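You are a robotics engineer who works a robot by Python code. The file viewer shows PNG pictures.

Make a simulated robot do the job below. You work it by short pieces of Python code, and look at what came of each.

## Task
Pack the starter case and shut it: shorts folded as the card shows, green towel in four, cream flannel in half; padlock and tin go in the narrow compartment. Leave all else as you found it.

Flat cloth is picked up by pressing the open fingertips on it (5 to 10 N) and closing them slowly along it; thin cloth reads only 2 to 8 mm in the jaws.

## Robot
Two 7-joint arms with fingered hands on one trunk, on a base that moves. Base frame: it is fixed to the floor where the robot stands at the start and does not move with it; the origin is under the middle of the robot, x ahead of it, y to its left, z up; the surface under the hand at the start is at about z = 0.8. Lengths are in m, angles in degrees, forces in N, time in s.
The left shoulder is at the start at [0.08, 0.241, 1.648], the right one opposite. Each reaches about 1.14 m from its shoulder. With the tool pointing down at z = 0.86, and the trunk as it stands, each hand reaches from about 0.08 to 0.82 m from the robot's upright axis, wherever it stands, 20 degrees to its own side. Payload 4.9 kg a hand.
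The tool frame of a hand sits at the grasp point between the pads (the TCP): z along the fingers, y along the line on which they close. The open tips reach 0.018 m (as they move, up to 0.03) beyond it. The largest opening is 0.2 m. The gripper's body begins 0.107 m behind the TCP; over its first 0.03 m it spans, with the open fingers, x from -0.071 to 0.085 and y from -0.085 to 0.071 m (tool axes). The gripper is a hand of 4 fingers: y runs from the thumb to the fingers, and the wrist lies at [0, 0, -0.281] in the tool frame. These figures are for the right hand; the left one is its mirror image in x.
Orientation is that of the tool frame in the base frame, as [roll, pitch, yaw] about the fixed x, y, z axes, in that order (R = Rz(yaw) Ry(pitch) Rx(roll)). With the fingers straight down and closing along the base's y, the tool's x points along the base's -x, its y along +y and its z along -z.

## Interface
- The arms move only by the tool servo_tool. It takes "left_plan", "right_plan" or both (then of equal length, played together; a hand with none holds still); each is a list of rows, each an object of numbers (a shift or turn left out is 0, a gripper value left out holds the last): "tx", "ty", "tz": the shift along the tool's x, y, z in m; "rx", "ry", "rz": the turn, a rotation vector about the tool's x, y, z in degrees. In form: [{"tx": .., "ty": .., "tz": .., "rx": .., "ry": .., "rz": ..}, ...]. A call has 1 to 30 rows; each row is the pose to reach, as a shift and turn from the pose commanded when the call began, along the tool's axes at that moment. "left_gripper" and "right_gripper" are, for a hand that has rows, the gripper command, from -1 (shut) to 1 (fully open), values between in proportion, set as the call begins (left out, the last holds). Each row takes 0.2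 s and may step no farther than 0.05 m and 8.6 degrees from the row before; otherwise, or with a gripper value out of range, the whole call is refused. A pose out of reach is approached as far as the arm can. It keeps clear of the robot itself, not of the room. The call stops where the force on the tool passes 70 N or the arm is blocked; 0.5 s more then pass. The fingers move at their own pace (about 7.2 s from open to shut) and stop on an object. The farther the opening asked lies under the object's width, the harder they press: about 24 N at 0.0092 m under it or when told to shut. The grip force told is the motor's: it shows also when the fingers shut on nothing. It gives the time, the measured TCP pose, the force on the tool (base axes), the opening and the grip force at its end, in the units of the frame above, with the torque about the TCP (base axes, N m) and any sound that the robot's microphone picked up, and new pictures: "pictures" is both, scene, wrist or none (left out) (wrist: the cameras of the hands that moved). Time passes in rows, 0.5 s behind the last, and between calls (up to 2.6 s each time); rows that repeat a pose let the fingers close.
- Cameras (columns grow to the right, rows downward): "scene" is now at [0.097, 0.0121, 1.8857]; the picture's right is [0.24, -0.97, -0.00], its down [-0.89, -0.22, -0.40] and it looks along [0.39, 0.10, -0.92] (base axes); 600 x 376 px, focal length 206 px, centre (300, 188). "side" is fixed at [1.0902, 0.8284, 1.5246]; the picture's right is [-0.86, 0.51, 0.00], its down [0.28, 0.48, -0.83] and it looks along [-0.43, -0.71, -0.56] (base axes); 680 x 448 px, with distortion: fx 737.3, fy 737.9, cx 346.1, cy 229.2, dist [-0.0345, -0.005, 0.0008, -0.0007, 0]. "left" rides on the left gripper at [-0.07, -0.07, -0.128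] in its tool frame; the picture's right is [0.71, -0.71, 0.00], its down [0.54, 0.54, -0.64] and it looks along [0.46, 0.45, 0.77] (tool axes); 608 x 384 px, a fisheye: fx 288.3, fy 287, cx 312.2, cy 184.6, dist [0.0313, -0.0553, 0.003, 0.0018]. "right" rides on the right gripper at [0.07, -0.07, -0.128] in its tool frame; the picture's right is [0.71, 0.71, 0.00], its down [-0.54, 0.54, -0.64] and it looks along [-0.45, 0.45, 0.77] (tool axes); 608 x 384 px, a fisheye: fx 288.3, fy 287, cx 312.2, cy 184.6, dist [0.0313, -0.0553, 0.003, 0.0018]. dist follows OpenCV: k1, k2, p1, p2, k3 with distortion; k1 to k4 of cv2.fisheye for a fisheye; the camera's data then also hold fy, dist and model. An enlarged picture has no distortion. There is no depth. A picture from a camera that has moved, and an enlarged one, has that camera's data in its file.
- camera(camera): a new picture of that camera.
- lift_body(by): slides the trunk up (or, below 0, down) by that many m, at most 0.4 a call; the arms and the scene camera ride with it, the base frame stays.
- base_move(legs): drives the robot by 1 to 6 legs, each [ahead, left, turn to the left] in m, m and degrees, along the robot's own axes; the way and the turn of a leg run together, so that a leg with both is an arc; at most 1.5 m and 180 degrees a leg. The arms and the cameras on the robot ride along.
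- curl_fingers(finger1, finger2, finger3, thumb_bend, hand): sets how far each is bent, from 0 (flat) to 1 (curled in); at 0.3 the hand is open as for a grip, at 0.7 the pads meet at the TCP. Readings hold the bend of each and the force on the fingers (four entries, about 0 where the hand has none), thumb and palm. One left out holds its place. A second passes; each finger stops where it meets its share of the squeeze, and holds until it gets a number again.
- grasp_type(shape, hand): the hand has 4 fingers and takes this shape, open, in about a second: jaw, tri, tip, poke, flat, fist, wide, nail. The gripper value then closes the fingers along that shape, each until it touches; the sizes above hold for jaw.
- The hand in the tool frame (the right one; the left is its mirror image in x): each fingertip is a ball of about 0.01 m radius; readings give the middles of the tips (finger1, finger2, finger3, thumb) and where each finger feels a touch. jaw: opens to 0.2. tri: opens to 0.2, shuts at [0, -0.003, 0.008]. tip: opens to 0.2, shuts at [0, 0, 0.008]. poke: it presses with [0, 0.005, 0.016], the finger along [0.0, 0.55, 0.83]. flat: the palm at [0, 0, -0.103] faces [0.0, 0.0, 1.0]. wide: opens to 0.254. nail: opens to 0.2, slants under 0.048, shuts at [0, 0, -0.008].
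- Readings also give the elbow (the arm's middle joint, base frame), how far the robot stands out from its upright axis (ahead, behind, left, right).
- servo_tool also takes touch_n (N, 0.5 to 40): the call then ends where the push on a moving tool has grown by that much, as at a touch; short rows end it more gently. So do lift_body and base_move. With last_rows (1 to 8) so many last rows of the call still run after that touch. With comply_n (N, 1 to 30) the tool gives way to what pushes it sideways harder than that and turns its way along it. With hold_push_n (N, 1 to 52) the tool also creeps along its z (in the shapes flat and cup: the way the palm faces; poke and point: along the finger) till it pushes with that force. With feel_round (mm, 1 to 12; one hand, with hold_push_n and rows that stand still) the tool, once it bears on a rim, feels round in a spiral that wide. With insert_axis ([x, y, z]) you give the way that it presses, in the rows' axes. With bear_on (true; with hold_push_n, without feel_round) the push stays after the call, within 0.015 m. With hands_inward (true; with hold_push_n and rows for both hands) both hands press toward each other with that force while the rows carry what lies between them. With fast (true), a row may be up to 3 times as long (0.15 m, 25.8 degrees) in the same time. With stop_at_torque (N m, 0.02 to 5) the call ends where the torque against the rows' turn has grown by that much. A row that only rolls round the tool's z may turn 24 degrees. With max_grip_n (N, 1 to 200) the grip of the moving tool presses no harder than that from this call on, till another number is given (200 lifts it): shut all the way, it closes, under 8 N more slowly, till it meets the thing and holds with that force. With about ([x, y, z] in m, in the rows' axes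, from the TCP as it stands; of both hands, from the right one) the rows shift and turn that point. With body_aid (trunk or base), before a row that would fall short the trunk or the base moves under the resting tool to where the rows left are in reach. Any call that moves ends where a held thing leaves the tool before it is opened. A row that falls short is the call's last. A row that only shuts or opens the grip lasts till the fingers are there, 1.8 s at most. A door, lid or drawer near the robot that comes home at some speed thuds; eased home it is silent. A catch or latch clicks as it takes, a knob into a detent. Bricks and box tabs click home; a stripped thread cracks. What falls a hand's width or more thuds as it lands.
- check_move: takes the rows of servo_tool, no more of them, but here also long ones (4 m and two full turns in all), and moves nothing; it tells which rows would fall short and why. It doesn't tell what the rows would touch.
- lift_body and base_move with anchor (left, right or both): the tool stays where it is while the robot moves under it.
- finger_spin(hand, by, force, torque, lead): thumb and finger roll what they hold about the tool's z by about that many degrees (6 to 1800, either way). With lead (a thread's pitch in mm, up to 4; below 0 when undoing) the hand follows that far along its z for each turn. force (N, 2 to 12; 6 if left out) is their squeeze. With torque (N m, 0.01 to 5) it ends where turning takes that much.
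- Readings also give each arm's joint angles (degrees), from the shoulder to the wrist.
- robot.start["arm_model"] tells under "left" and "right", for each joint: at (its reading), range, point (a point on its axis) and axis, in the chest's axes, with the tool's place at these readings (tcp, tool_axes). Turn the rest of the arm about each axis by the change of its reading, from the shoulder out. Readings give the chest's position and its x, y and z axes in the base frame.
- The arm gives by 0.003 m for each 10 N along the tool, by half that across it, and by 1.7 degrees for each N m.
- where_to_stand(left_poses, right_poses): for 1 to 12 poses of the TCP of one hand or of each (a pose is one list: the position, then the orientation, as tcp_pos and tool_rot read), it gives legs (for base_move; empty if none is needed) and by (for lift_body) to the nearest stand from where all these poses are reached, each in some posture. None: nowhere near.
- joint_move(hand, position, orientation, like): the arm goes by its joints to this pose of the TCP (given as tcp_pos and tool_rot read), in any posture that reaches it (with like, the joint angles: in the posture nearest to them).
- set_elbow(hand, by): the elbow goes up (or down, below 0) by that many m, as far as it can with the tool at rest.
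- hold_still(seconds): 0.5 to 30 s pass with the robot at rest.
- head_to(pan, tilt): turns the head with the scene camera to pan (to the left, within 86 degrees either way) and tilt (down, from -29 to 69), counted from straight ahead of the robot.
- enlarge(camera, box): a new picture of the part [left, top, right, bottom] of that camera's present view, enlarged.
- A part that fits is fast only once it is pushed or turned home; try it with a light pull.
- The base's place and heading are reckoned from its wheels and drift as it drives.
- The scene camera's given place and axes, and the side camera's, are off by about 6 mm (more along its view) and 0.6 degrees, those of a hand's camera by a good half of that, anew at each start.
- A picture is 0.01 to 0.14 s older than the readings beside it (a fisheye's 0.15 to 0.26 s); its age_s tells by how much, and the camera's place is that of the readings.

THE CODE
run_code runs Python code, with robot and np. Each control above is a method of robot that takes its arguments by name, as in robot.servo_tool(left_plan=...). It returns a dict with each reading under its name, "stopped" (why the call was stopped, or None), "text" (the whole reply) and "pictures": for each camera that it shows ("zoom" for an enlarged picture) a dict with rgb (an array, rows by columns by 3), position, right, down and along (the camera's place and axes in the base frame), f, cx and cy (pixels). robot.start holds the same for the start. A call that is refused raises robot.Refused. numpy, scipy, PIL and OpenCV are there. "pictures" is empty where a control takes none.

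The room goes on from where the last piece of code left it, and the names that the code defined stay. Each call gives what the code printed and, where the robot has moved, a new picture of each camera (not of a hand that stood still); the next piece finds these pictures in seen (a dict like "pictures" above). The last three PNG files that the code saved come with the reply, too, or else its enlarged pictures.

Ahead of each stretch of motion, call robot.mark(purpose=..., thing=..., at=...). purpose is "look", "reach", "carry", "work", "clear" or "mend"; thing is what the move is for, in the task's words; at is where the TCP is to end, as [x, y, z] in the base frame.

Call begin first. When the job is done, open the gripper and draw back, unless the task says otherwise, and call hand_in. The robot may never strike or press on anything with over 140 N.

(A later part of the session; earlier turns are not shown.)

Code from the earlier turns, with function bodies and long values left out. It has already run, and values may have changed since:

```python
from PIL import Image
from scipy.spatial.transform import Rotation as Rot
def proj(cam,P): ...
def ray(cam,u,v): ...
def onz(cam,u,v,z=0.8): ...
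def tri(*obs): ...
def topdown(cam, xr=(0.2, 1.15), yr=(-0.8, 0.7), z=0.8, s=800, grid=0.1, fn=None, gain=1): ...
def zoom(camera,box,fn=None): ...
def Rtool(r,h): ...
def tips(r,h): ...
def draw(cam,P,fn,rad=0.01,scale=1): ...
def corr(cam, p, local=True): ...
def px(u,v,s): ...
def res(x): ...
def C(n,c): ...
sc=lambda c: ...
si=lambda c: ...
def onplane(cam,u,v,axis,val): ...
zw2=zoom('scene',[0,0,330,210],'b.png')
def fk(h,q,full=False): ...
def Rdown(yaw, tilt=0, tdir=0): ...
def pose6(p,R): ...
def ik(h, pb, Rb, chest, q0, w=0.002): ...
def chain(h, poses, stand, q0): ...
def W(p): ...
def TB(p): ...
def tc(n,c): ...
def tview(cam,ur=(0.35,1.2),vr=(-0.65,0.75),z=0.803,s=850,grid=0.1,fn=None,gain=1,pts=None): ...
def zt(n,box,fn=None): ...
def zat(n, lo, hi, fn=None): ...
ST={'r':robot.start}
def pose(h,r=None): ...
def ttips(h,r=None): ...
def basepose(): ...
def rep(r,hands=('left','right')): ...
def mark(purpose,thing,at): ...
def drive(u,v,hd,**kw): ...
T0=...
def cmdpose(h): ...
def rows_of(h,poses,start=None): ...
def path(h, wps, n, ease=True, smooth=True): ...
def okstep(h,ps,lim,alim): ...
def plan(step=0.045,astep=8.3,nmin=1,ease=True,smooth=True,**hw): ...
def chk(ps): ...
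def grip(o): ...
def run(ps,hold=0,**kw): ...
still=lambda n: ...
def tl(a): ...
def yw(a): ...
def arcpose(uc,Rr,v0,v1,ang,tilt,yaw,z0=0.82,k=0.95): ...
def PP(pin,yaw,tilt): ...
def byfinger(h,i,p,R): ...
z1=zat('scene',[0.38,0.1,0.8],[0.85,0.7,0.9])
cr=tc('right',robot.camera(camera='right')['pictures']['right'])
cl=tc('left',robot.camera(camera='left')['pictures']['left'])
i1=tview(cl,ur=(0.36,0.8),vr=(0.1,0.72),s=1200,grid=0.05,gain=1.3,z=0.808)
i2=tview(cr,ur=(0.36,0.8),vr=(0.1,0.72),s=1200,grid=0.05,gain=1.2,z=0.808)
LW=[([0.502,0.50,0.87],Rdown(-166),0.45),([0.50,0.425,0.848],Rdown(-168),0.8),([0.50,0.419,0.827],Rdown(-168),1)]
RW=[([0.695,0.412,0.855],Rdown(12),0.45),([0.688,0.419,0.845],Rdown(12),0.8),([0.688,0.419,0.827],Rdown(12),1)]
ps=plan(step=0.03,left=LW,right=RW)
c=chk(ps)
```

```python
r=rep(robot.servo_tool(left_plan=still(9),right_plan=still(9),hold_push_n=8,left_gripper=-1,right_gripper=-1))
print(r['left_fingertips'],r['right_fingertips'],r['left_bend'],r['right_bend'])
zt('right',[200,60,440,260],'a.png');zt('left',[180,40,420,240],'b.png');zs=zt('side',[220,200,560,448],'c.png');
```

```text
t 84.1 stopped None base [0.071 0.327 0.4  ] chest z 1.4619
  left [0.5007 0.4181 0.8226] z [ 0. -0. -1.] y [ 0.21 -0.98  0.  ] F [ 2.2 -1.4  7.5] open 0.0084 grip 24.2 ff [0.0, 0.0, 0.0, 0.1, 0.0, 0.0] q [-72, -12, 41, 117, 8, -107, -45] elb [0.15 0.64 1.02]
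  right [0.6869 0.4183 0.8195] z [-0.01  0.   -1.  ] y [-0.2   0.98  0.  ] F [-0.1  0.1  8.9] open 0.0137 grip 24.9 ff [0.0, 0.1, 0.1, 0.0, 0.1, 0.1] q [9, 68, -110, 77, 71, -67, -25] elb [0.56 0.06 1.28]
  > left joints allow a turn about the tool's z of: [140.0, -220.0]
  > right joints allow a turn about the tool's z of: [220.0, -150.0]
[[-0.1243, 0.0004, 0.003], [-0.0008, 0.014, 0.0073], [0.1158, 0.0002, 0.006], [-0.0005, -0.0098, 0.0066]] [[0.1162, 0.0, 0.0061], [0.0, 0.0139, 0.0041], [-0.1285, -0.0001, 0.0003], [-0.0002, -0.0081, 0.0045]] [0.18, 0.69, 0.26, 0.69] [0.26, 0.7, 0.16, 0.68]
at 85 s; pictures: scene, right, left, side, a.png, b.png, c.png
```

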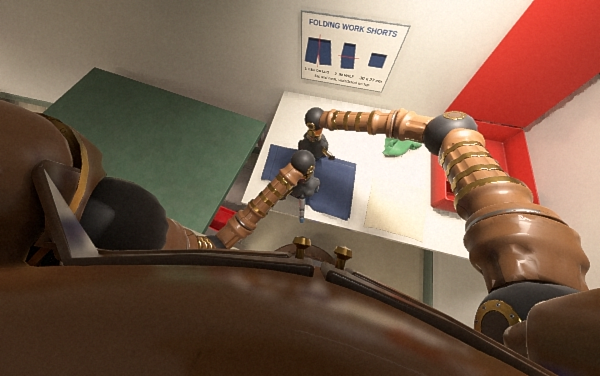

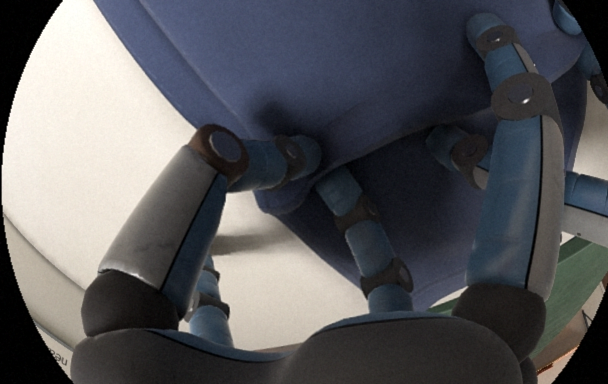

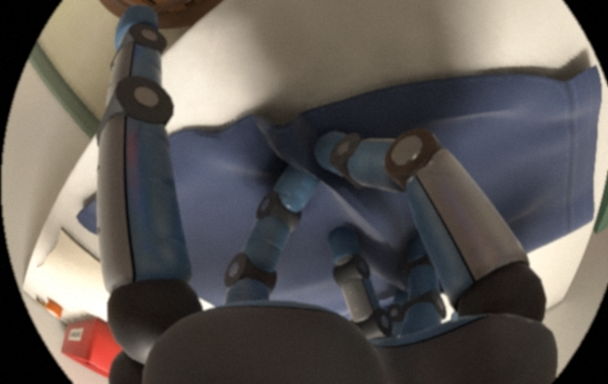

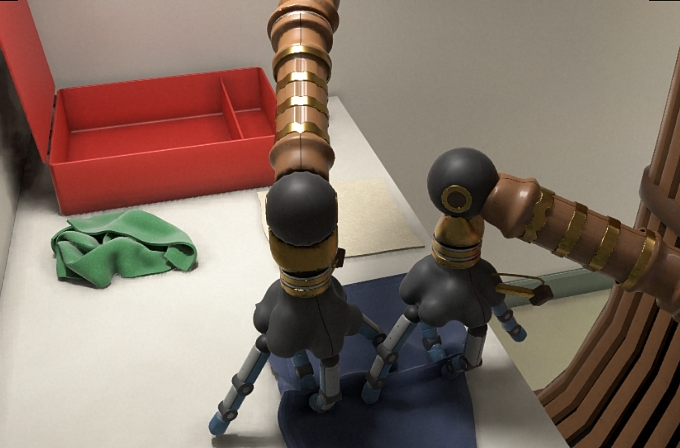

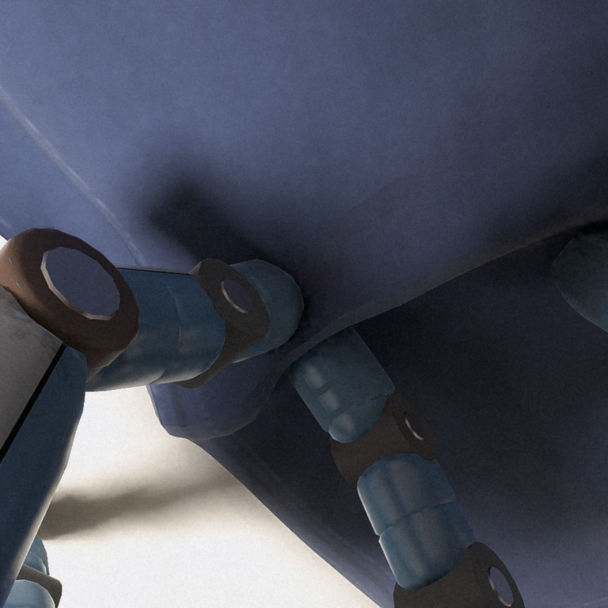

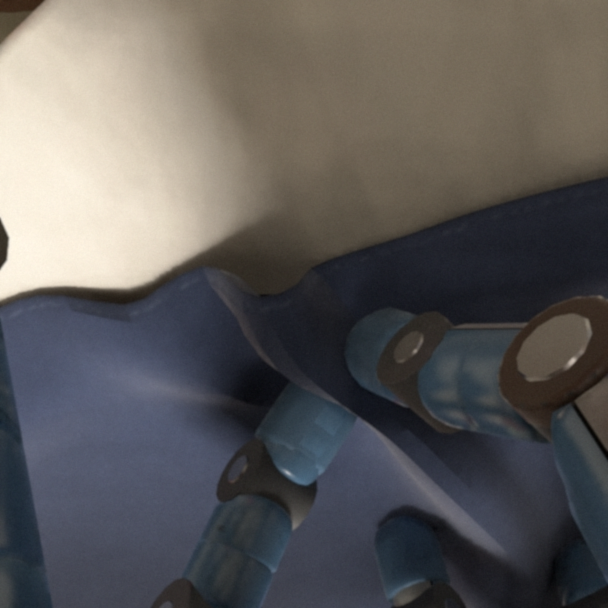

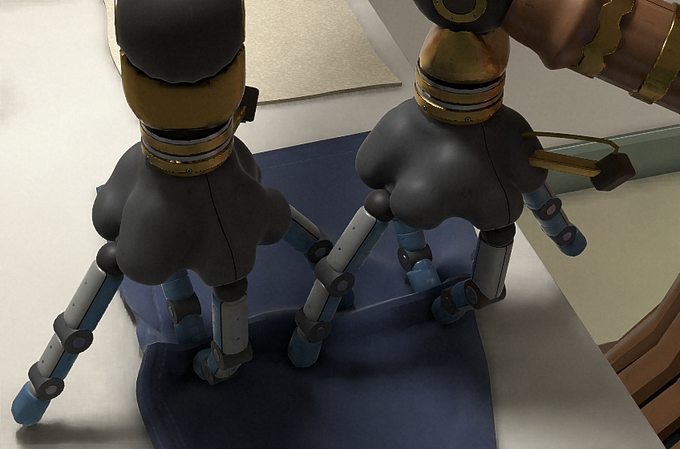

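```python
mark('carry','shorts',[0.79,-0.44,0.835])
r=rep(robot.lift_body(by=0.08))
z1=zat('scene',[0.38,0.15,0.8],[0.8,0.68,0.95],'a.png')
zt('left',[100,20,500,280],'b.png');zs=zt('side',[220,200,560,448],'c.png');
```

```text
t 86.5 stopped None base [0.071 0.327 0.4  ] chest z 1.5412
  left [0.5005 0.4191 0.8991] z [ 0.  0. -1.] y [ 0.21 -0.98 -0.  ] F [ 2.  -0.7 -1.7] open 0.0084 grip 23.7 ff [0.0, 0.0, 0.1, 0.0, 0.1, 0.0] q [-72, -12, 41, 117, 8, -107, -44] elb [0.15 0.64 1.1 ]
  right [0.6878 0.4179 0.8965] z [-0.01 -0.   -1.  ] y [-0.2   0.98 -0.  ] F [-0.5 -1.1 -1.1] open 0.0132 grip 24.1 ff [0.0, 0.0, 0.1, 0.0, 0.1, 0.0] q [9, 68, -110, 77, 71, -67, -25] elb [0.56 0.06 1.36]
at 87 s; pictures: scene, right, left, side, a.png, b.png, c.png
```

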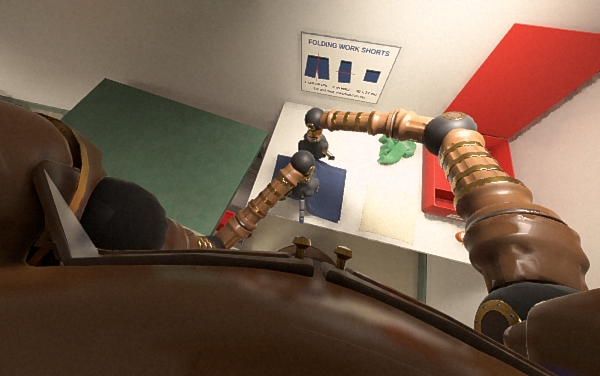

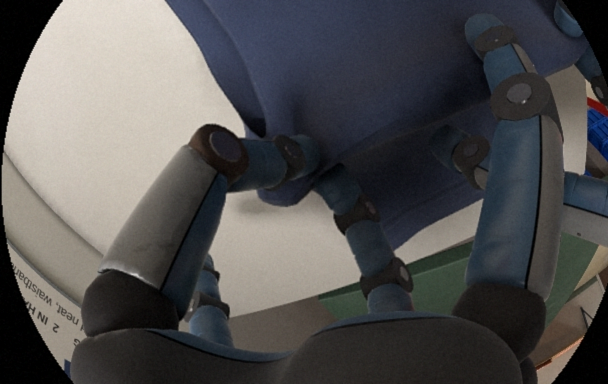

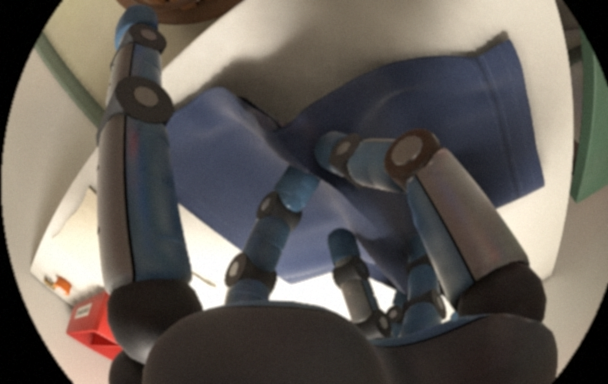

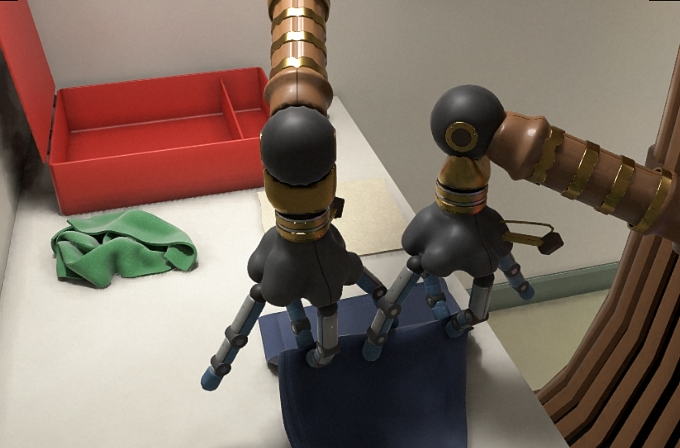

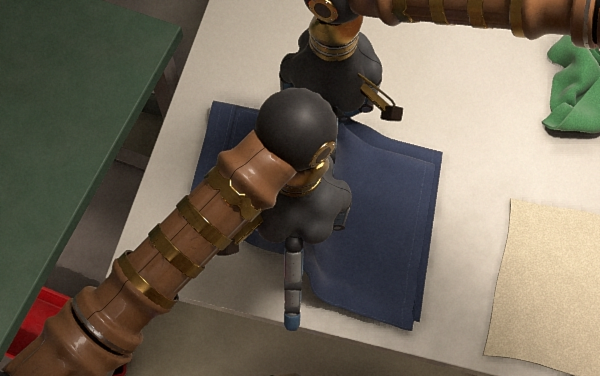

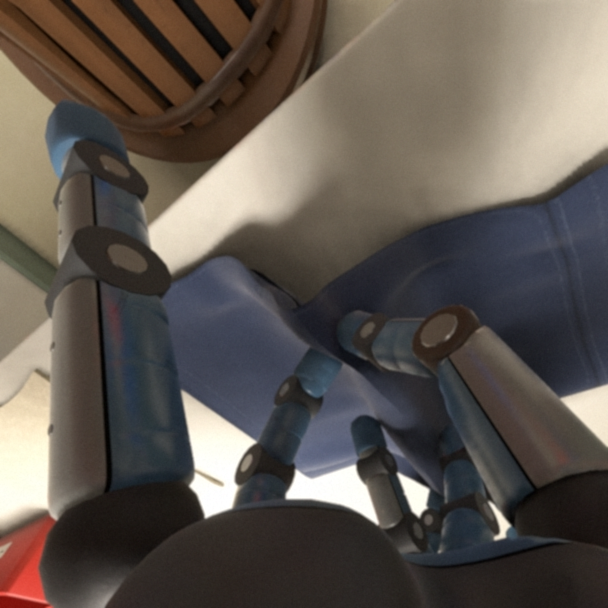

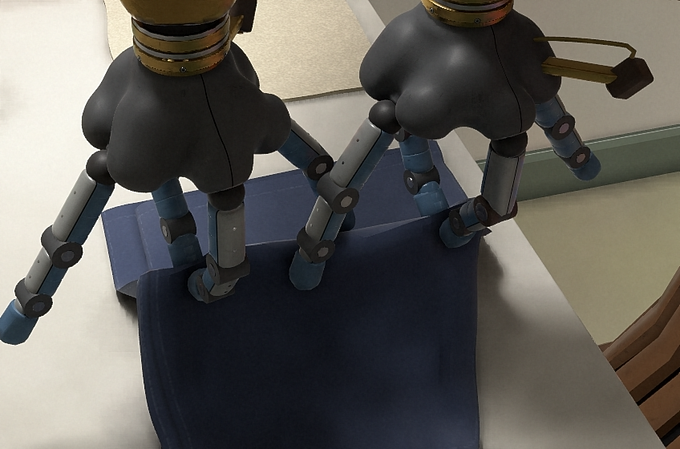

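```python
cR=dict(position=np.array([0.07,-0.07,-0.128]),right=np.array([0.7071,0.7071,0]),down=np.array([-0.541,0.541,-0.644]),along=np.array([-0.455,0.455,0.765]),f=288.3,fy=287,cx=312.2,cy=184.6,dist=np.array([0.0313,-0.0553,0.003,0.0018]),model='fisheye')
for nm,uv in [('h1 .70',(226,146)),('h1 .60',(174,113)),('h1 .52',(140,97)),('h1 .30',(117,90)),('h2 .70',(291,151)),('h2 .60',(258,123)),('h2 .52',(222,96)),('h2 .30',(146,37))]:
    d=ray(cR,*uv);p=cR['position'];print(nm,(p+d*(0.013-p[0])/d[0]).round(3))
print(tri((sc(zw2) and tc('scene',zw2) if False else T0['zl'],236,172),(z1,181,30)))
```

```text
h1 .70 [ 0.013 -0.055 -0.047]
h1 .60 [ 0.013 -0.076 -0.049]
h1 .52 [ 0.013 -0.088 -0.053]
h1 .30 [ 0.013 -0.095 -0.057]
h2 .70 [ 0.013 -0.026 -0.02 ]
h2 .60 [ 0.013 -0.046 -0.019]
h2 .52 [ 0.013 -0.065 -0.019]
h2 .30 [ 0.013 -0.108 -0.019]
(array([0.4909, 0.4995, 1.2181]), [0.0699, 0.0699])
at 87 s; pictures: none, as the robot has not moved
```

```python
r=rep(robot.curl_fingers(finger1=0.5,finger3=0.64,hand='right'),('right',))
print(r['right_fingertips'],r['right_bend'],r['right_shape'])
zs=zt('side',[220,200,560,448],'c.png');
```

```text
t 87.8 stopped None base [0.071 0.327 0.4  ] chest z 1.5412
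  right [0.6876 0.4179 0.8969] z [-0.01 -0.   -1.  ] y [-0.2   0.98 -0.  ] F [-0.8 -1.2 -1.1] open 0.0653 grip 0.0 ff [0.0, 0.0, 0.0, 0.1, 0.0, 0.0] q [9, 68, -110, 77, 71, -67, -25] elb [0.56 0.06 1.36]
[[0.0788, -0.0003, 0.0148], [0.0011, 0.013, 0.005], [-0.0883, -0.0002, 0.0176], [0.0003, -0.0077, 0.0052]] [0.42, 0.7, 0.37, 0.68] fingers
at 88 s; pictures: scene, right, side, c.png
```

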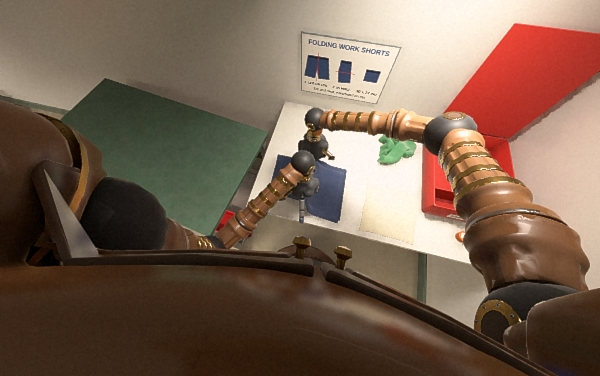

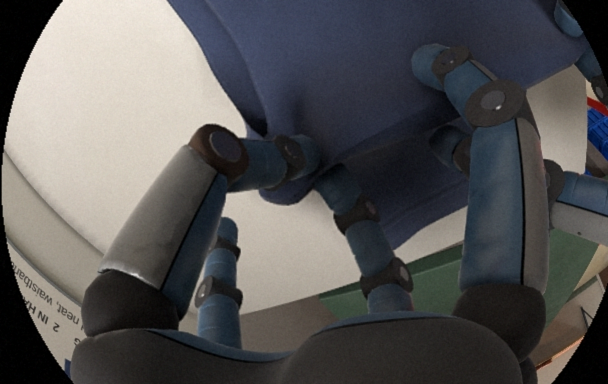

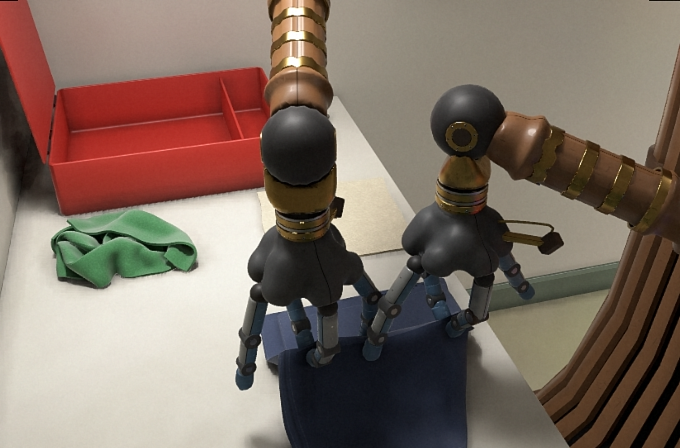

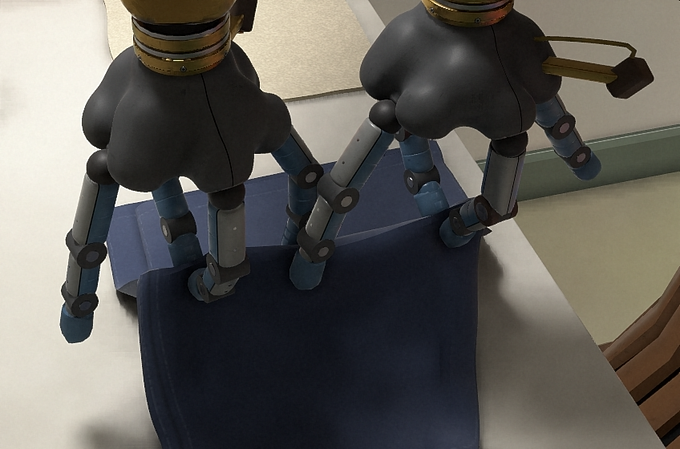

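```python
r=rep(robot.curl_fingers(finger1=0.6,finger3=0.5,hand='left'))
for h in ('left','right'): print(r[h+'_fingertips'],r[h+'_bend'],r[h+'_shape'])
zs=zt('side',[220,200,560,448],'c.png');
```

```text
t 89.1 stopped None base [0.071 0.327 0.4  ] chest z 1.5412
  left [0.5004 0.4192 0.8994] z [ 0.  0. -1.] y [ 0.21 -0.98 -0.  ] F [ 2.8 -0.4 -1.7] open 0.0701 grip 0.2 ff [0.1, 0.0, 0.1, 0.1, 0.0, 0.0] q [-72, -12, 41, 117, 8, -107, -44] elb [0.15 0.64 1.1 ]
  right [0.6874 0.4179 0.8968] z [-0.01 -0.   -1.  ] y [-0.21  0.98 -0.  ] F [-1.7 -1.3 -1.1] open 0.0473 grip 0.1 ff [0.1, 0.1, 0.1, 0.1, 0.1, 0.0] q [9, 68, -110, 77, 71, -67, -25] elb [0.56 0.06 1.36]
[[-0.0842, -0.0007, 0.0185], [0.0006, 0.0124, 0.0069], [0.0787, -0.0005, 0.0143], [-0.0003, -0.0095, 0.0062]] [0.38, 0.69, 0.42, 0.69] fingers
[[0.0609, 0.0005, 0.0074], [0.0011, 0.0118, 0.005], [-0.0451, -0.0002, 0.0193], [0.0002, -0.0099, 0.007]] [0.49, 0.71, 0.53, 0.7] fingers
at 89 s; pictures: scene, right, left, side, c.png
```

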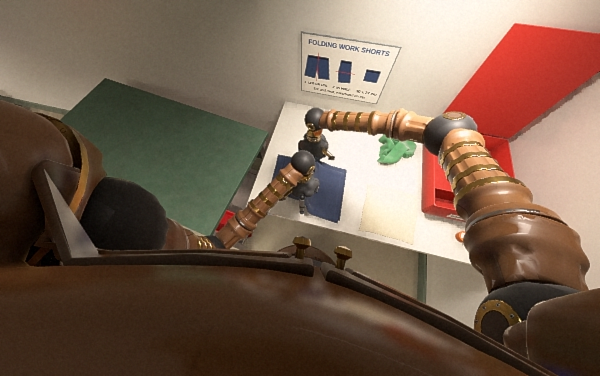

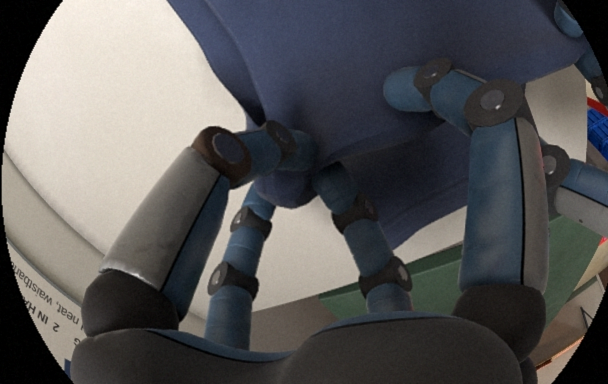

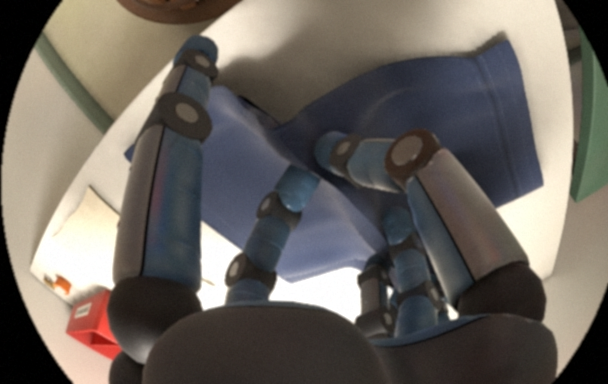

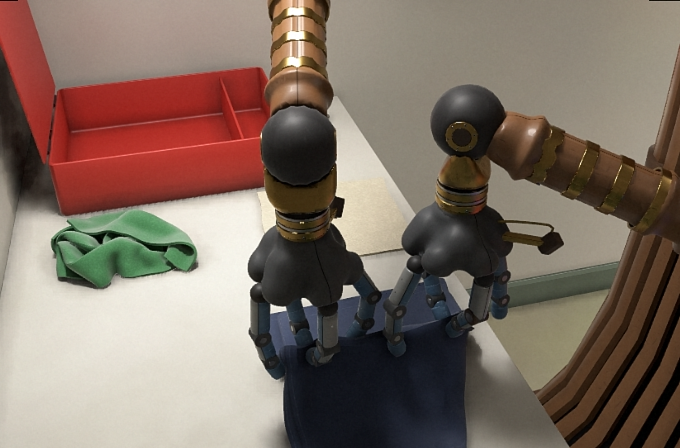

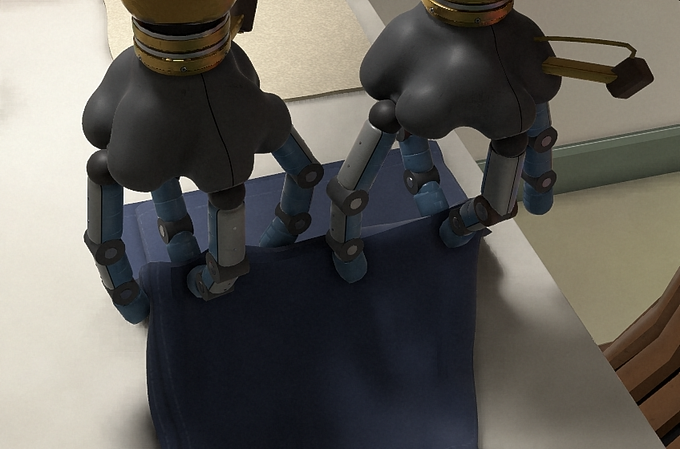

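```python
r=rep(robot.lift_body(by=0.17))
for h in ('left','right'): print(r[h+'_fingertips'],r[h+'_bend'],r[h+'_shape'])
zs=zt('side',[200,80,600,448],'c.png');
def pair(mid,ang,sep,tilt,yl=-180,yr=0,st=0):
    # ang: direction left->right hand; tilt toward the normal on the pair's left-hand side
    d=np.array([np.cos(np.radians(ang)),np.sin(np.radians(ang)),0]);mid=np.array(mid,float)
    return (mid-d*sep/2,Rdown(ang+yl+st,tilt,ang+90)),(mid+d*sep/2,Rdown(ang+yr+st,tilt,ang+90))
P=[pair([0.63,0.39,1.12],-22,0.187,6,st=8)+(0.35,),pair([0.75,0.29,1.175],-65,0.187,25)+(1,)]
ps=plan(left=[p[0]+(p[2],) for p in P],right=[p[1]+(p[2],) for p in P],nmin=16);c=chk(ps)
```

```text
t 94.5 stopped None base [0.071 0.327 0.4  ] chest z 1.712
  left [0.5012 0.4189 1.0684] z [ 0.  0. -1.] y [ 0.21 -0.98  0.  ] F [ 2.2  0.  -1.8] open 0.0216 grip 0.1 ff [0.0, 0.0, 0.1, 0.0, 0.1, 0.1] q [-72, -12, 41, 116, 8, -107, -44] elb [0.15 0.64 1.27]
  right [0.6876 0.4182 1.0663] z [-0.01 -0.   -1.  ] y [-0.21  0.98 -0.  ] F [-1.3 -1.8 -1.4] open 0.0466 grip 0.0 ff [0.0, 0.0, 0.0, 0.0, 0.0, 0.0] q [9, 67, -110, 77, 71, -67, -25] elb [0.56 0.06 1.53]
[[-0.0354, -0.0001, 0.0077], [0.0006, 0.0124, 0.0069], [0.0606, 0.0001, 0.0085], [-0.0002, -0.0093, 0.0069]] [0.6, 0.7, 0.5, 0.69] fingers
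[[0.0609, 0.0005, 0.0074], [0.0011, 0.0118, 0.005], [-0.0299, 0.0001, 0.0102], [0.0004, -0.0098, 0.0067]] [0.5, 0.71, 0.61, 0.68] fingers
16 rows: every row is in reach
left fingertips at the last pose, as now bent (base frame): [[0.782, 0.198, 1.169], [0.776, 0.162, 1.164], [0.797, 0.104, 1.169], [0.796, 0.165, 1.174]]
right fingertips at the last pose, as now bent (base frame): [[0.809, 0.041, 1.168], [0.827, -0.017, 1.176], [0.824, -0.048, 1.166], [0.809, -0.021, 1.166]]
at 95 s; pictures: scene, right, left, side, c.png
```

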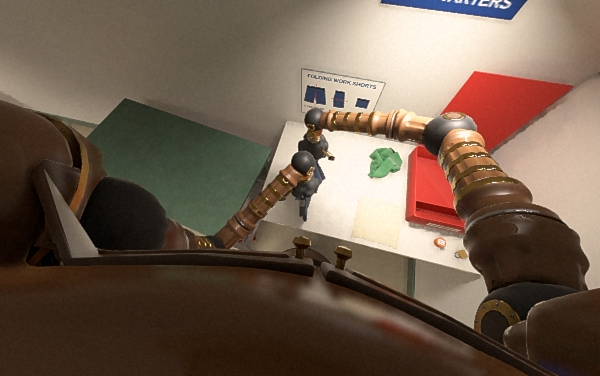

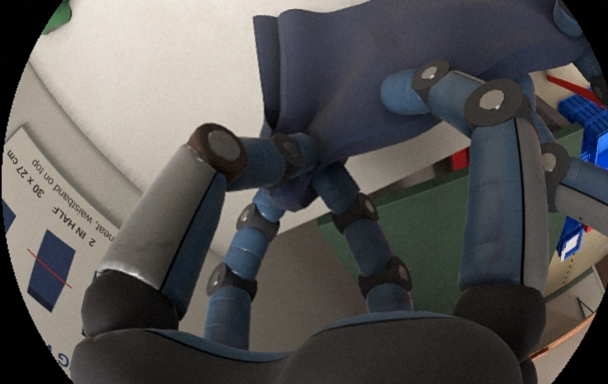

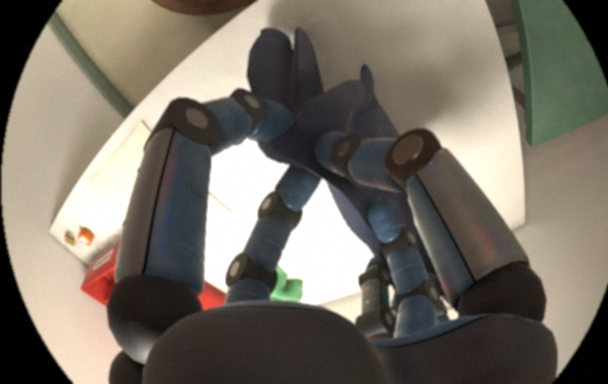

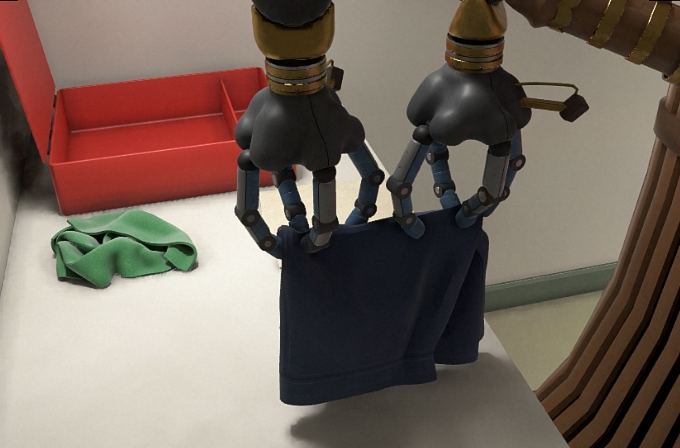

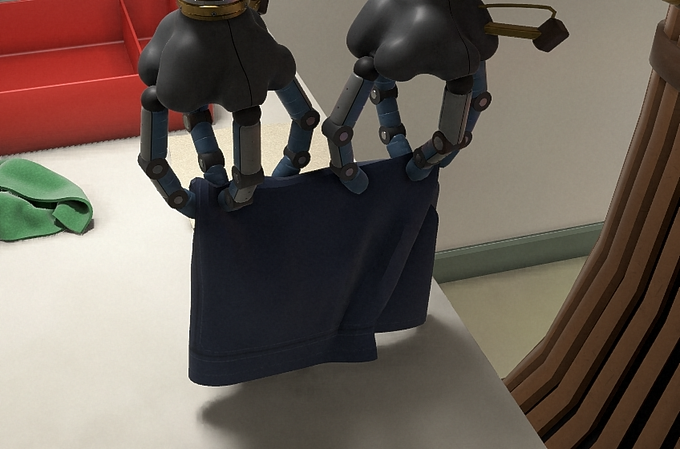

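```python
P=[pair([0.63,0.39,1.12],-22,0.187,6,st=12)+(0.35,),pair([0.75,0.29,1.175],-65,0.187,25,st=12)+(1,)]
ps=plan(left=[p[0]+(p[2],) for p in P],right=[p[1]+(p[2],) for p in P],nmin=18);c=chk(ps)
if 'every row' in c['text']: r=run(ps)
b=basepose();el=TB(ST['r']['right_elbow'])[:2]-b[:2]
a_=np.radians(-25);Rz=np.array([[np.cos(a_),-np.sin(a_)],[np.sin(a_),np.cos(a_)]])
print('elbow after drive',np.array([0.2,0.08])+Rz@el)
```

```text
18 rows: every row is in reach
left fingertips at the last pose, as now bent (base frame): [[0.776, 0.197, 1.166], [0.776, 0.159, 1.164], [0.808, 0.107, 1.174], [0.796, 0.167, 1.174]]
right fingertips at the last pose, as now bent (base frame): [[0.798, 0.037, 1.163], [0.827, -0.015, 1.176], [0.83, -0.047, 1.169], [0.81, -0.023, 1.166]]
t 102.5 stopped None base [0.071 0.327 0.4  ] chest z 1.712
  left [0.7095 0.3723 1.1757] z [ 0.38  0.18 -0.91] y [-0.72 -0.56 -0.42] F [ 0.4  0.6 -1.3] open 0.0214 grip 0.1 ff [0.1, 0.1, 0.0, 0.1, 0.0, 0.1] q [-65, 14, 42, 106, -28, -97, -129] elb [0.23 0.46 1.29]
  right [0.7897 0.2057 1.1756] z [ 0.39  0.18 -0.9 ] y [0.71 0.56 0.42] F [ 0.5 -1.8 -0.6] open 0.0458 grip 0.1 ff [0.1, 0.0, 0.0, 0.0, 0.0, 0.1] q [48, 65, -106, 104, 45, -62, 29] elb [ 0.45 -0.18  1.51]
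  > left joints allow a turn about the tool's z of: [40.0, -360.0]
  > right joints allow a turn about the tool's z of: [190.0, -250.0]
elbow after drive [ 0.32665669 -0.54136349]
at 103 s; pictures: scene, right, left, side
```

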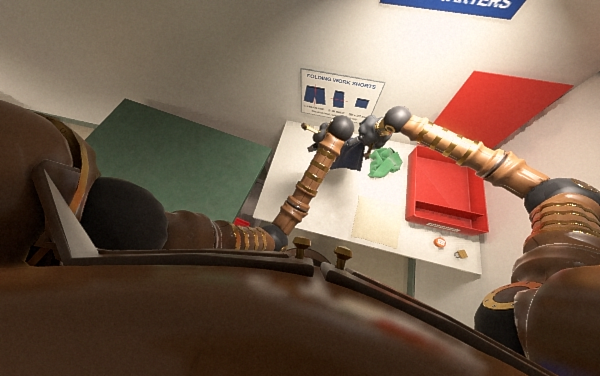

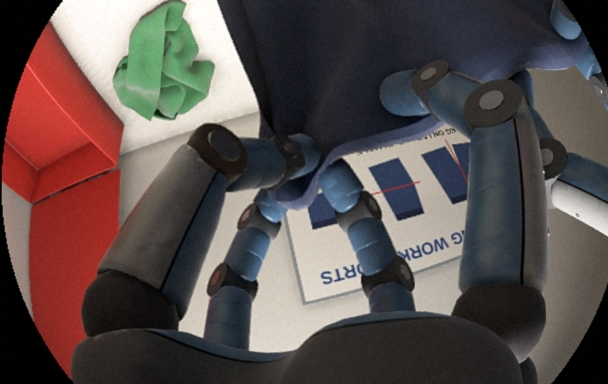

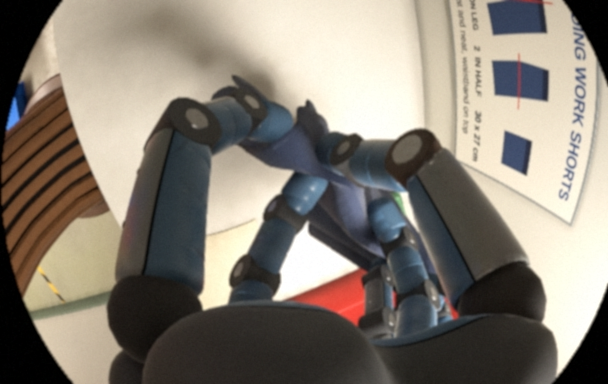

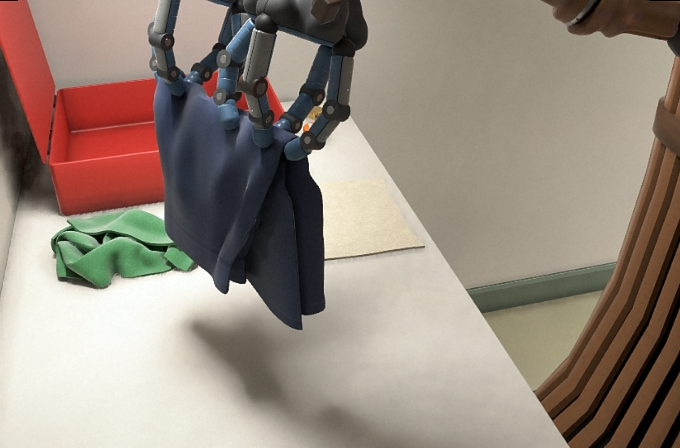

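```python
r=rep(robot.set_elbow(hand='right',by=-0.18))
b=basepose();el=TB(ST['r']['right_elbow'])[:2]-b[:2]
e2=np.array([0.2,0.08])+Rz@el;print('elbow after drive',e2,r['stands out'])
if e2[1]>-0.46:
    r=drive(0.205,0.075,-24.6)
```

```text
t 105.7 stopped None base [0.071 0.327 0.4  ] chest z 1.7116
  left [0.7094 0.3734 1.1757] z [ 0.38  0.18 -0.91] y [-0.71 -0.56 -0.42] F [ 1.4  0.7 -0.5] open 0.0214 grip 0.0 ff [0.1, 0.1, 0.0, 0.0, 0.0, 0.0] q [-65, 14, 42, 106, -28, -97, -129] elb [0.23 0.46 1.29]
  right [0.7896 0.206  1.1752] z [ 0.38  0.19 -0.9 ] y [0.71 0.57 0.42] F [ 0.8 -0.6 -0.7] open 0.0458 grip 0.2 ff [0.1, 0.0, 0.0, 0.0, 0.0, 0.1] q [50, 32, -77, 103, 28, -83, -1] elb [ 0.34 -0.07  1.34]
elbow after drive [ 0.27713108 -0.39379921] [0.76, 0.3, 0.34, 0.49]
t 108.4 stopped None base [  0.209   0.07  -23.9  ] chest z 1.7116
  left [ 0.8094 -0.1526  1.1755] z [ 0.42  0.01 -0.91] y [-0.88 -0.22 -0.42] F [ 1.1 -0.7 -0.6] open 0.0214 grip 0.1 ff [0.0, 0.0, 0.0, 0.1, 0.0, 0.1] q [-65, 14, 42, 106, -28, -97, -129] elb [0.41 0.12 1.29]
  right [ 0.8141 -0.3388  1.1746] z [ 0.43  0.01 -0.9 ] y [0.88 0.22 0.42] F [ 0.1 -0.8 -0.8] open 0.0458 grip 0.0 ff [0.0, 0.0, 0.0, 0.1, 0.1, 0.0] q [50, 32, -77, 104, 28, -83, -1] elb [ 0.29 -0.4   1.34]
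at 108 s; pictures: scene, right, left, side
```

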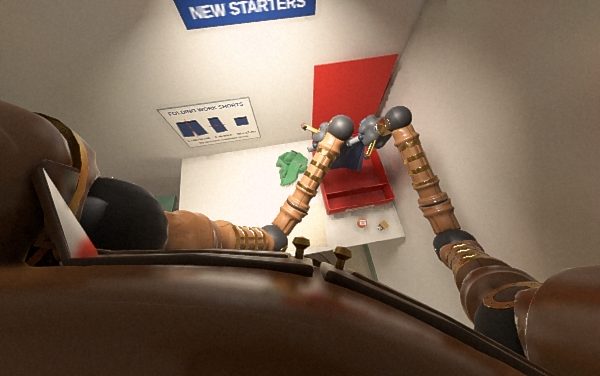

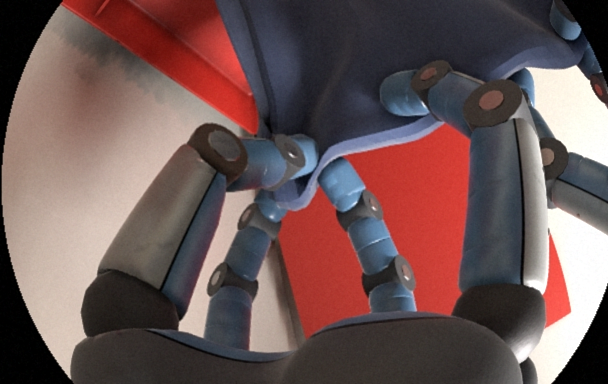

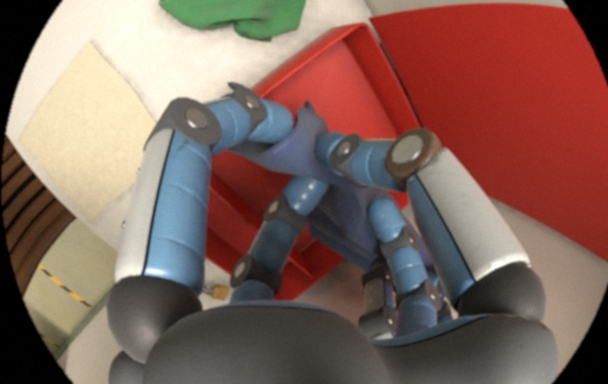

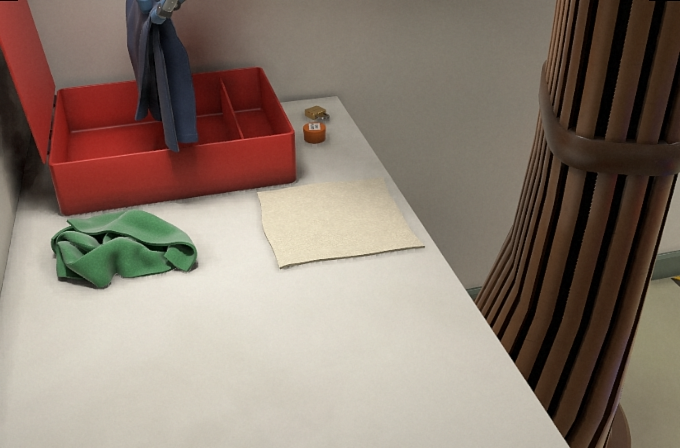

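```python
z1=zt('scene',[255,120,415,250],'a.png')
CASE=np.array([[1.03,-0.155],[1.03,-0.522],[0.583,-0.522],[0.583,-0.155],[0.68,-0.16],[0.68,-0.517]])
tview(z1,ur=(0.35,1.15),vr=(-0.68,0.3),fn='b.png',s=1100,grid=0.05,pts=[[0.397,-0.552],[0.583,-0.155],[1.03,-0.155],[0.423,0.125],[0.417,-0.123],[0.672,0.118],[0.503,-0.336],[0.476,-0.4565]]);
zs=zt('side',[30,0,330,220],'c.png');
```

```text
at 110 s; pictures: a.png, b.png, c.png
```

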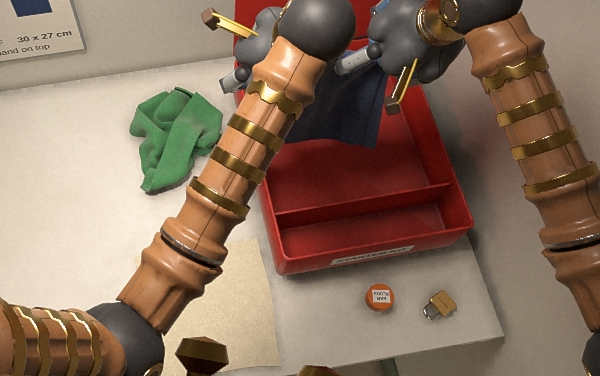

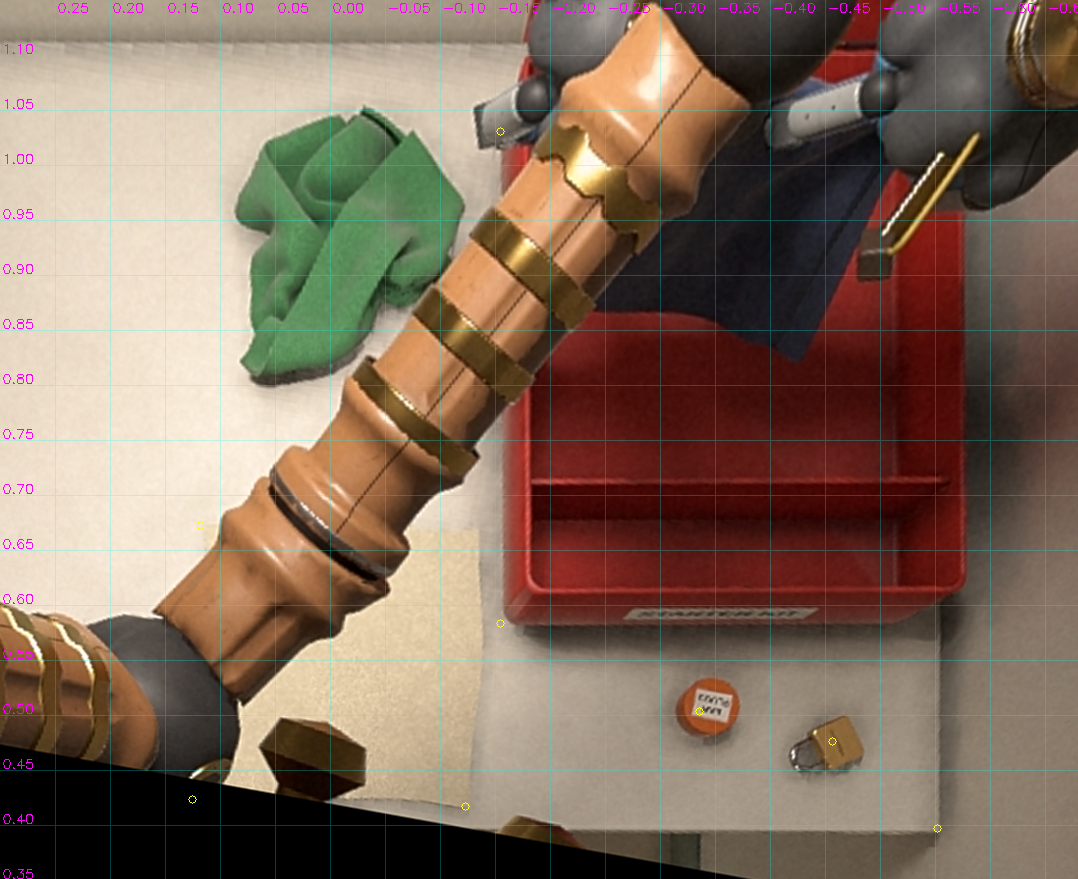

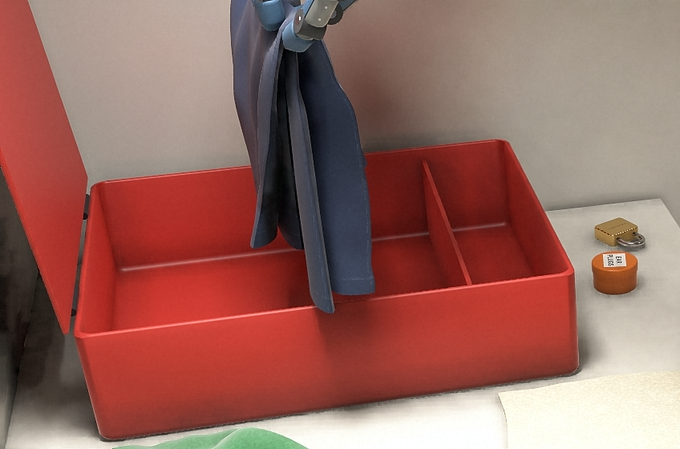

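```python
cl=tc('left',robot.camera(camera='left')['pictures']['left'])
zl=zt('left',[200,50,360,170],'a.png')
print(tri((zs,333,311),(cl,229,85)),tri((zs,373,291),(cl,229,85)),tri((zs,255,247),(cl,307,103)))
print(onplane(zs,333,311,1,-0.09) if False else '', [ (lambda d,p:(p+d*(v-p[1])/d[1]).round(3))(ray(zs,*uv),zs['position']) for uv,v in [((333,311),-0.09),((373,291),-0.1),((255,247),-0.2)]])
print(onz(z1,376,147,0.945))
def pr2(u,z,tilt,v=-0.3435,sep=0.187):
    L_,R_=pair([u,v,z],-90,sep,tilt,st=12)
    return (L_[0]-0.007*L_[1][:,2],L_[1]),(R_[0]-0.007*R_[1][:,2],R_[1])
for st in (1.60,1.56):
  for h,i in (('left',0),('right',1)):
    b=basepose();Rb=Rot.from_euler('z',b[2],degrees=True).as_matrix();q=np.array(ST['r'][h+'_joint angles'])
    for u,z,t in [(0.99,1.17,30),(0.99,1.03,30),(0.85,0.93,20),(0.785,0.85,8)]:
        p,R=pr2(u,z,t)[i];q,e,a=ik(h,Rb.T@(p-np.array([b[0],b[1],st]))-[0.006,0,0],Rb.T@R,None,q)
        print(st,h,u,z,q.round(0),round(e,3),(Rb@fk(h,q,True)[2][3]+[b[0],b[1],st]).round(2))
```

```text
(array([ 0.808 , -0.114 ,  0.9218]), [0.0003, 0.0003]) (array([ 0.7897, -0.1112,  0.9384]), [0.0177, 0.0177]) (array([ 0.8693, -0.1925,  0.956 ]), [0.0023, 0.0023])
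 [array([ 0.808, -0.09 ,  0.934]), array([ 0.772, -0.1  ,  0.943]), array([ 0.867, -0.2  ,  0.952])]
[ 0.75901683 -0.37337143  0.945     ]
1.6 left 0.99 1.17 [ -45.   41.   34.   80.  -39.  -88. -139.] 0.0 [ 0.51 -0.03  1.29]
1.6 left 0.99 1.03 [ -44.   36.   36.   67.  -38.  -73. -132.] 0.0 [0.51 0.   1.26]
1.6 left 0.85 0.93 [ -54.   27.   38.   71.  -30.  -79. -125.] 0.0 [0.45 0.04 1.22]
1.6 left 0.785 0.85 [ -54.   27.   41.   62.  -23.  -78. -124.] 0.0 [0.45 0.04 1.22]
1.6 right 0.99 1.17 [ 29.  54. -61.  75.  43. -73.  -5.] 0.0 [ 0.43 -0.46  1.35]
1.6 right 0.99 1.03 [ 27.  48. -63.  62.  41. -59. -10.] 0.0 [ 0.43 -0.42  1.32]
1.6 right 0.85 0.93 [ 41.  37. -72.  73.  35. -67. -11.] 0.0 [ 0.34 -0.42  1.25]
1.6 right 0.785 0.85 [ 39.  36. -74.  64.  36. -71. -13.] 0.0 [ 0.34 -0.4   1.25]
1.56 left 0.99 1.17 [ -44.   43.   33.   82.  -40.  -91. -141.] 0.0 [ 0.52 -0.04  1.26]
1.56 left 0.99 1.03 [ -44.   37.   35.   72.  -37.  -78. -134.] 0.0 [ 0.51 -0.    1.23]
1.56 left 0.85 0.93 [ -55.   27.   37.   77.  -30.  -84. -126.] 0.0 [0.45 0.04 1.18]
1.56 left 0.785 0.85 [ -56.   27.   41.   68.  -23.  -84. -125.] 0.0 [0.44 0.04 1.18]
1.56 right 0.99 1.17 [ 29.  56. -60.  77.  44. -77.  -4.] 0.0 [ 0.44 -0.46  1.33]
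1.56 right 0.99 1.03 [ 28.  49. -63.  67.  41. -64.  -8.] 0.0 [ 0.43 -0.43  1.28]
1.56 right 0.85 0.93 [ 42.  38. -71.  78.  35. -72. -10.] 0.0 [ 0.33 -0.43  1.22]
1.56 right 0.785 0.85 [ 41.  37. -74.  71.  36. -76. -11.] 0.0 [ 0.33 -0.41  1.21]
at 110 s; pictures: a.png
```

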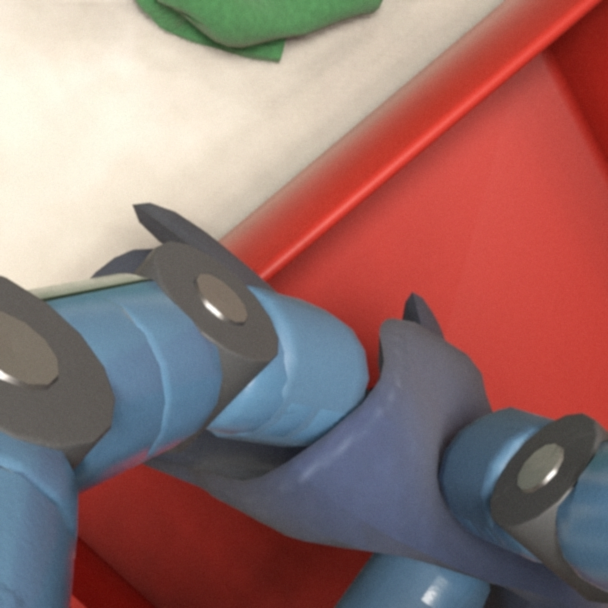

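```python
robot.curl_fingers(finger3=0.55,hand='right');r=rep(robot.curl_fingers(finger1=0.55,hand='left'))
P=[pr2(0.90,1.172,27,v=-0.33,sep=0.19)+(0.6,),pr2(0.955,1.168,28,sep=0.193)+(1,)]
ps=plan(left=[p[0]+(p[2],) for p in P],right=[p[1]+(p[2],) for p in P],nmin=10);c=chk(ps)
if 'every row' in c['text']: r=run(ps)
zs=zt('side',[20,0,320,220],'c.png');
z1=zt('scene',[290,100,410,220],'a.png')
```

```text
t 111.8 stopped None base [  0.209   0.07  -23.9  ] chest z 1.7116
  left [ 0.8095 -0.1505  1.1756] z [ 0.42  0.01 -0.91] y [-0.88 -0.22 -0.42] F [ 0.8 -0.9 -0.5] open 0.0329 grip 0.0 ff [0.1, 0.1, 0.0, 0.0, 0.1, 0.0] q [-65, 14, 42, 106, -28, -97, -129] elb [0.41 0.12 1.29]
  right [ 0.8141 -0.3366  1.175 ] z [ 0.43  0.01 -0.9 ] y [0.88 0.22 0.42] F [-0.  -1.4 -0.4] open 0.0458 grip 0.1 ff [0.0, 0.0, 0.0, 0.0, 0.1, 0.0] q [50, 32, -77, 103, 28, -83, -1] elb [ 0.29 -0.4   1.34]
10 rows: every row is in reach
left fingertips at the last pose, as now bent (base frame): [[0.855, -0.455, 1.163], [0.838, -0.507, 1.164], [0.845, -0.561, 1.173], [0.859, -0.502, 1.173]]
right fingertips at the last pose, as now bent (base frame): [[0.802, -0.628, 1.162], [0.806, -0.683, 1.175], [0.793, -0.733, 1.172], [0.788, -0.686, 1.166]]
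t 114.4 stopped None base [  0.209   0.07  -23.9  ] chest z 1.7115
  left [ 0.9519 -0.2479  1.1744] z [ 0.47  0.   -0.88] y [-0.87 -0.21 -0.46] F [ 0.9 -1.7  0.5] open 0.0331 grip 0.0 ff [0.1, 0.0, 0.1, 0.0, 0.1, 0.1] q [-49, 34, 38, 77, -37, -81, -134] elb [ 0.49 -0.    1.36]
  right [ 0.9522 -0.4399  1.1744] z [ 0.47  0.   -0.88] y [0.86 0.21 0.46] F [-1.3  1.2 -1.1] open 0.0463 grip 0.1 ff [0.1, 0.0, 0.1, 0.0, 0.1, 0.0] q [33, 46, -65, 74, 39, -68, -8] elb [ 0.4  -0.44  1.41]
  > left joints allow a turn about the tool's z of: [40.0, -330.0]
  > right joints allow a turn about the tool's z of: [200.0, -190.0]
at 115 s; pictures: scene, right, left, side, c.png, a.png
```

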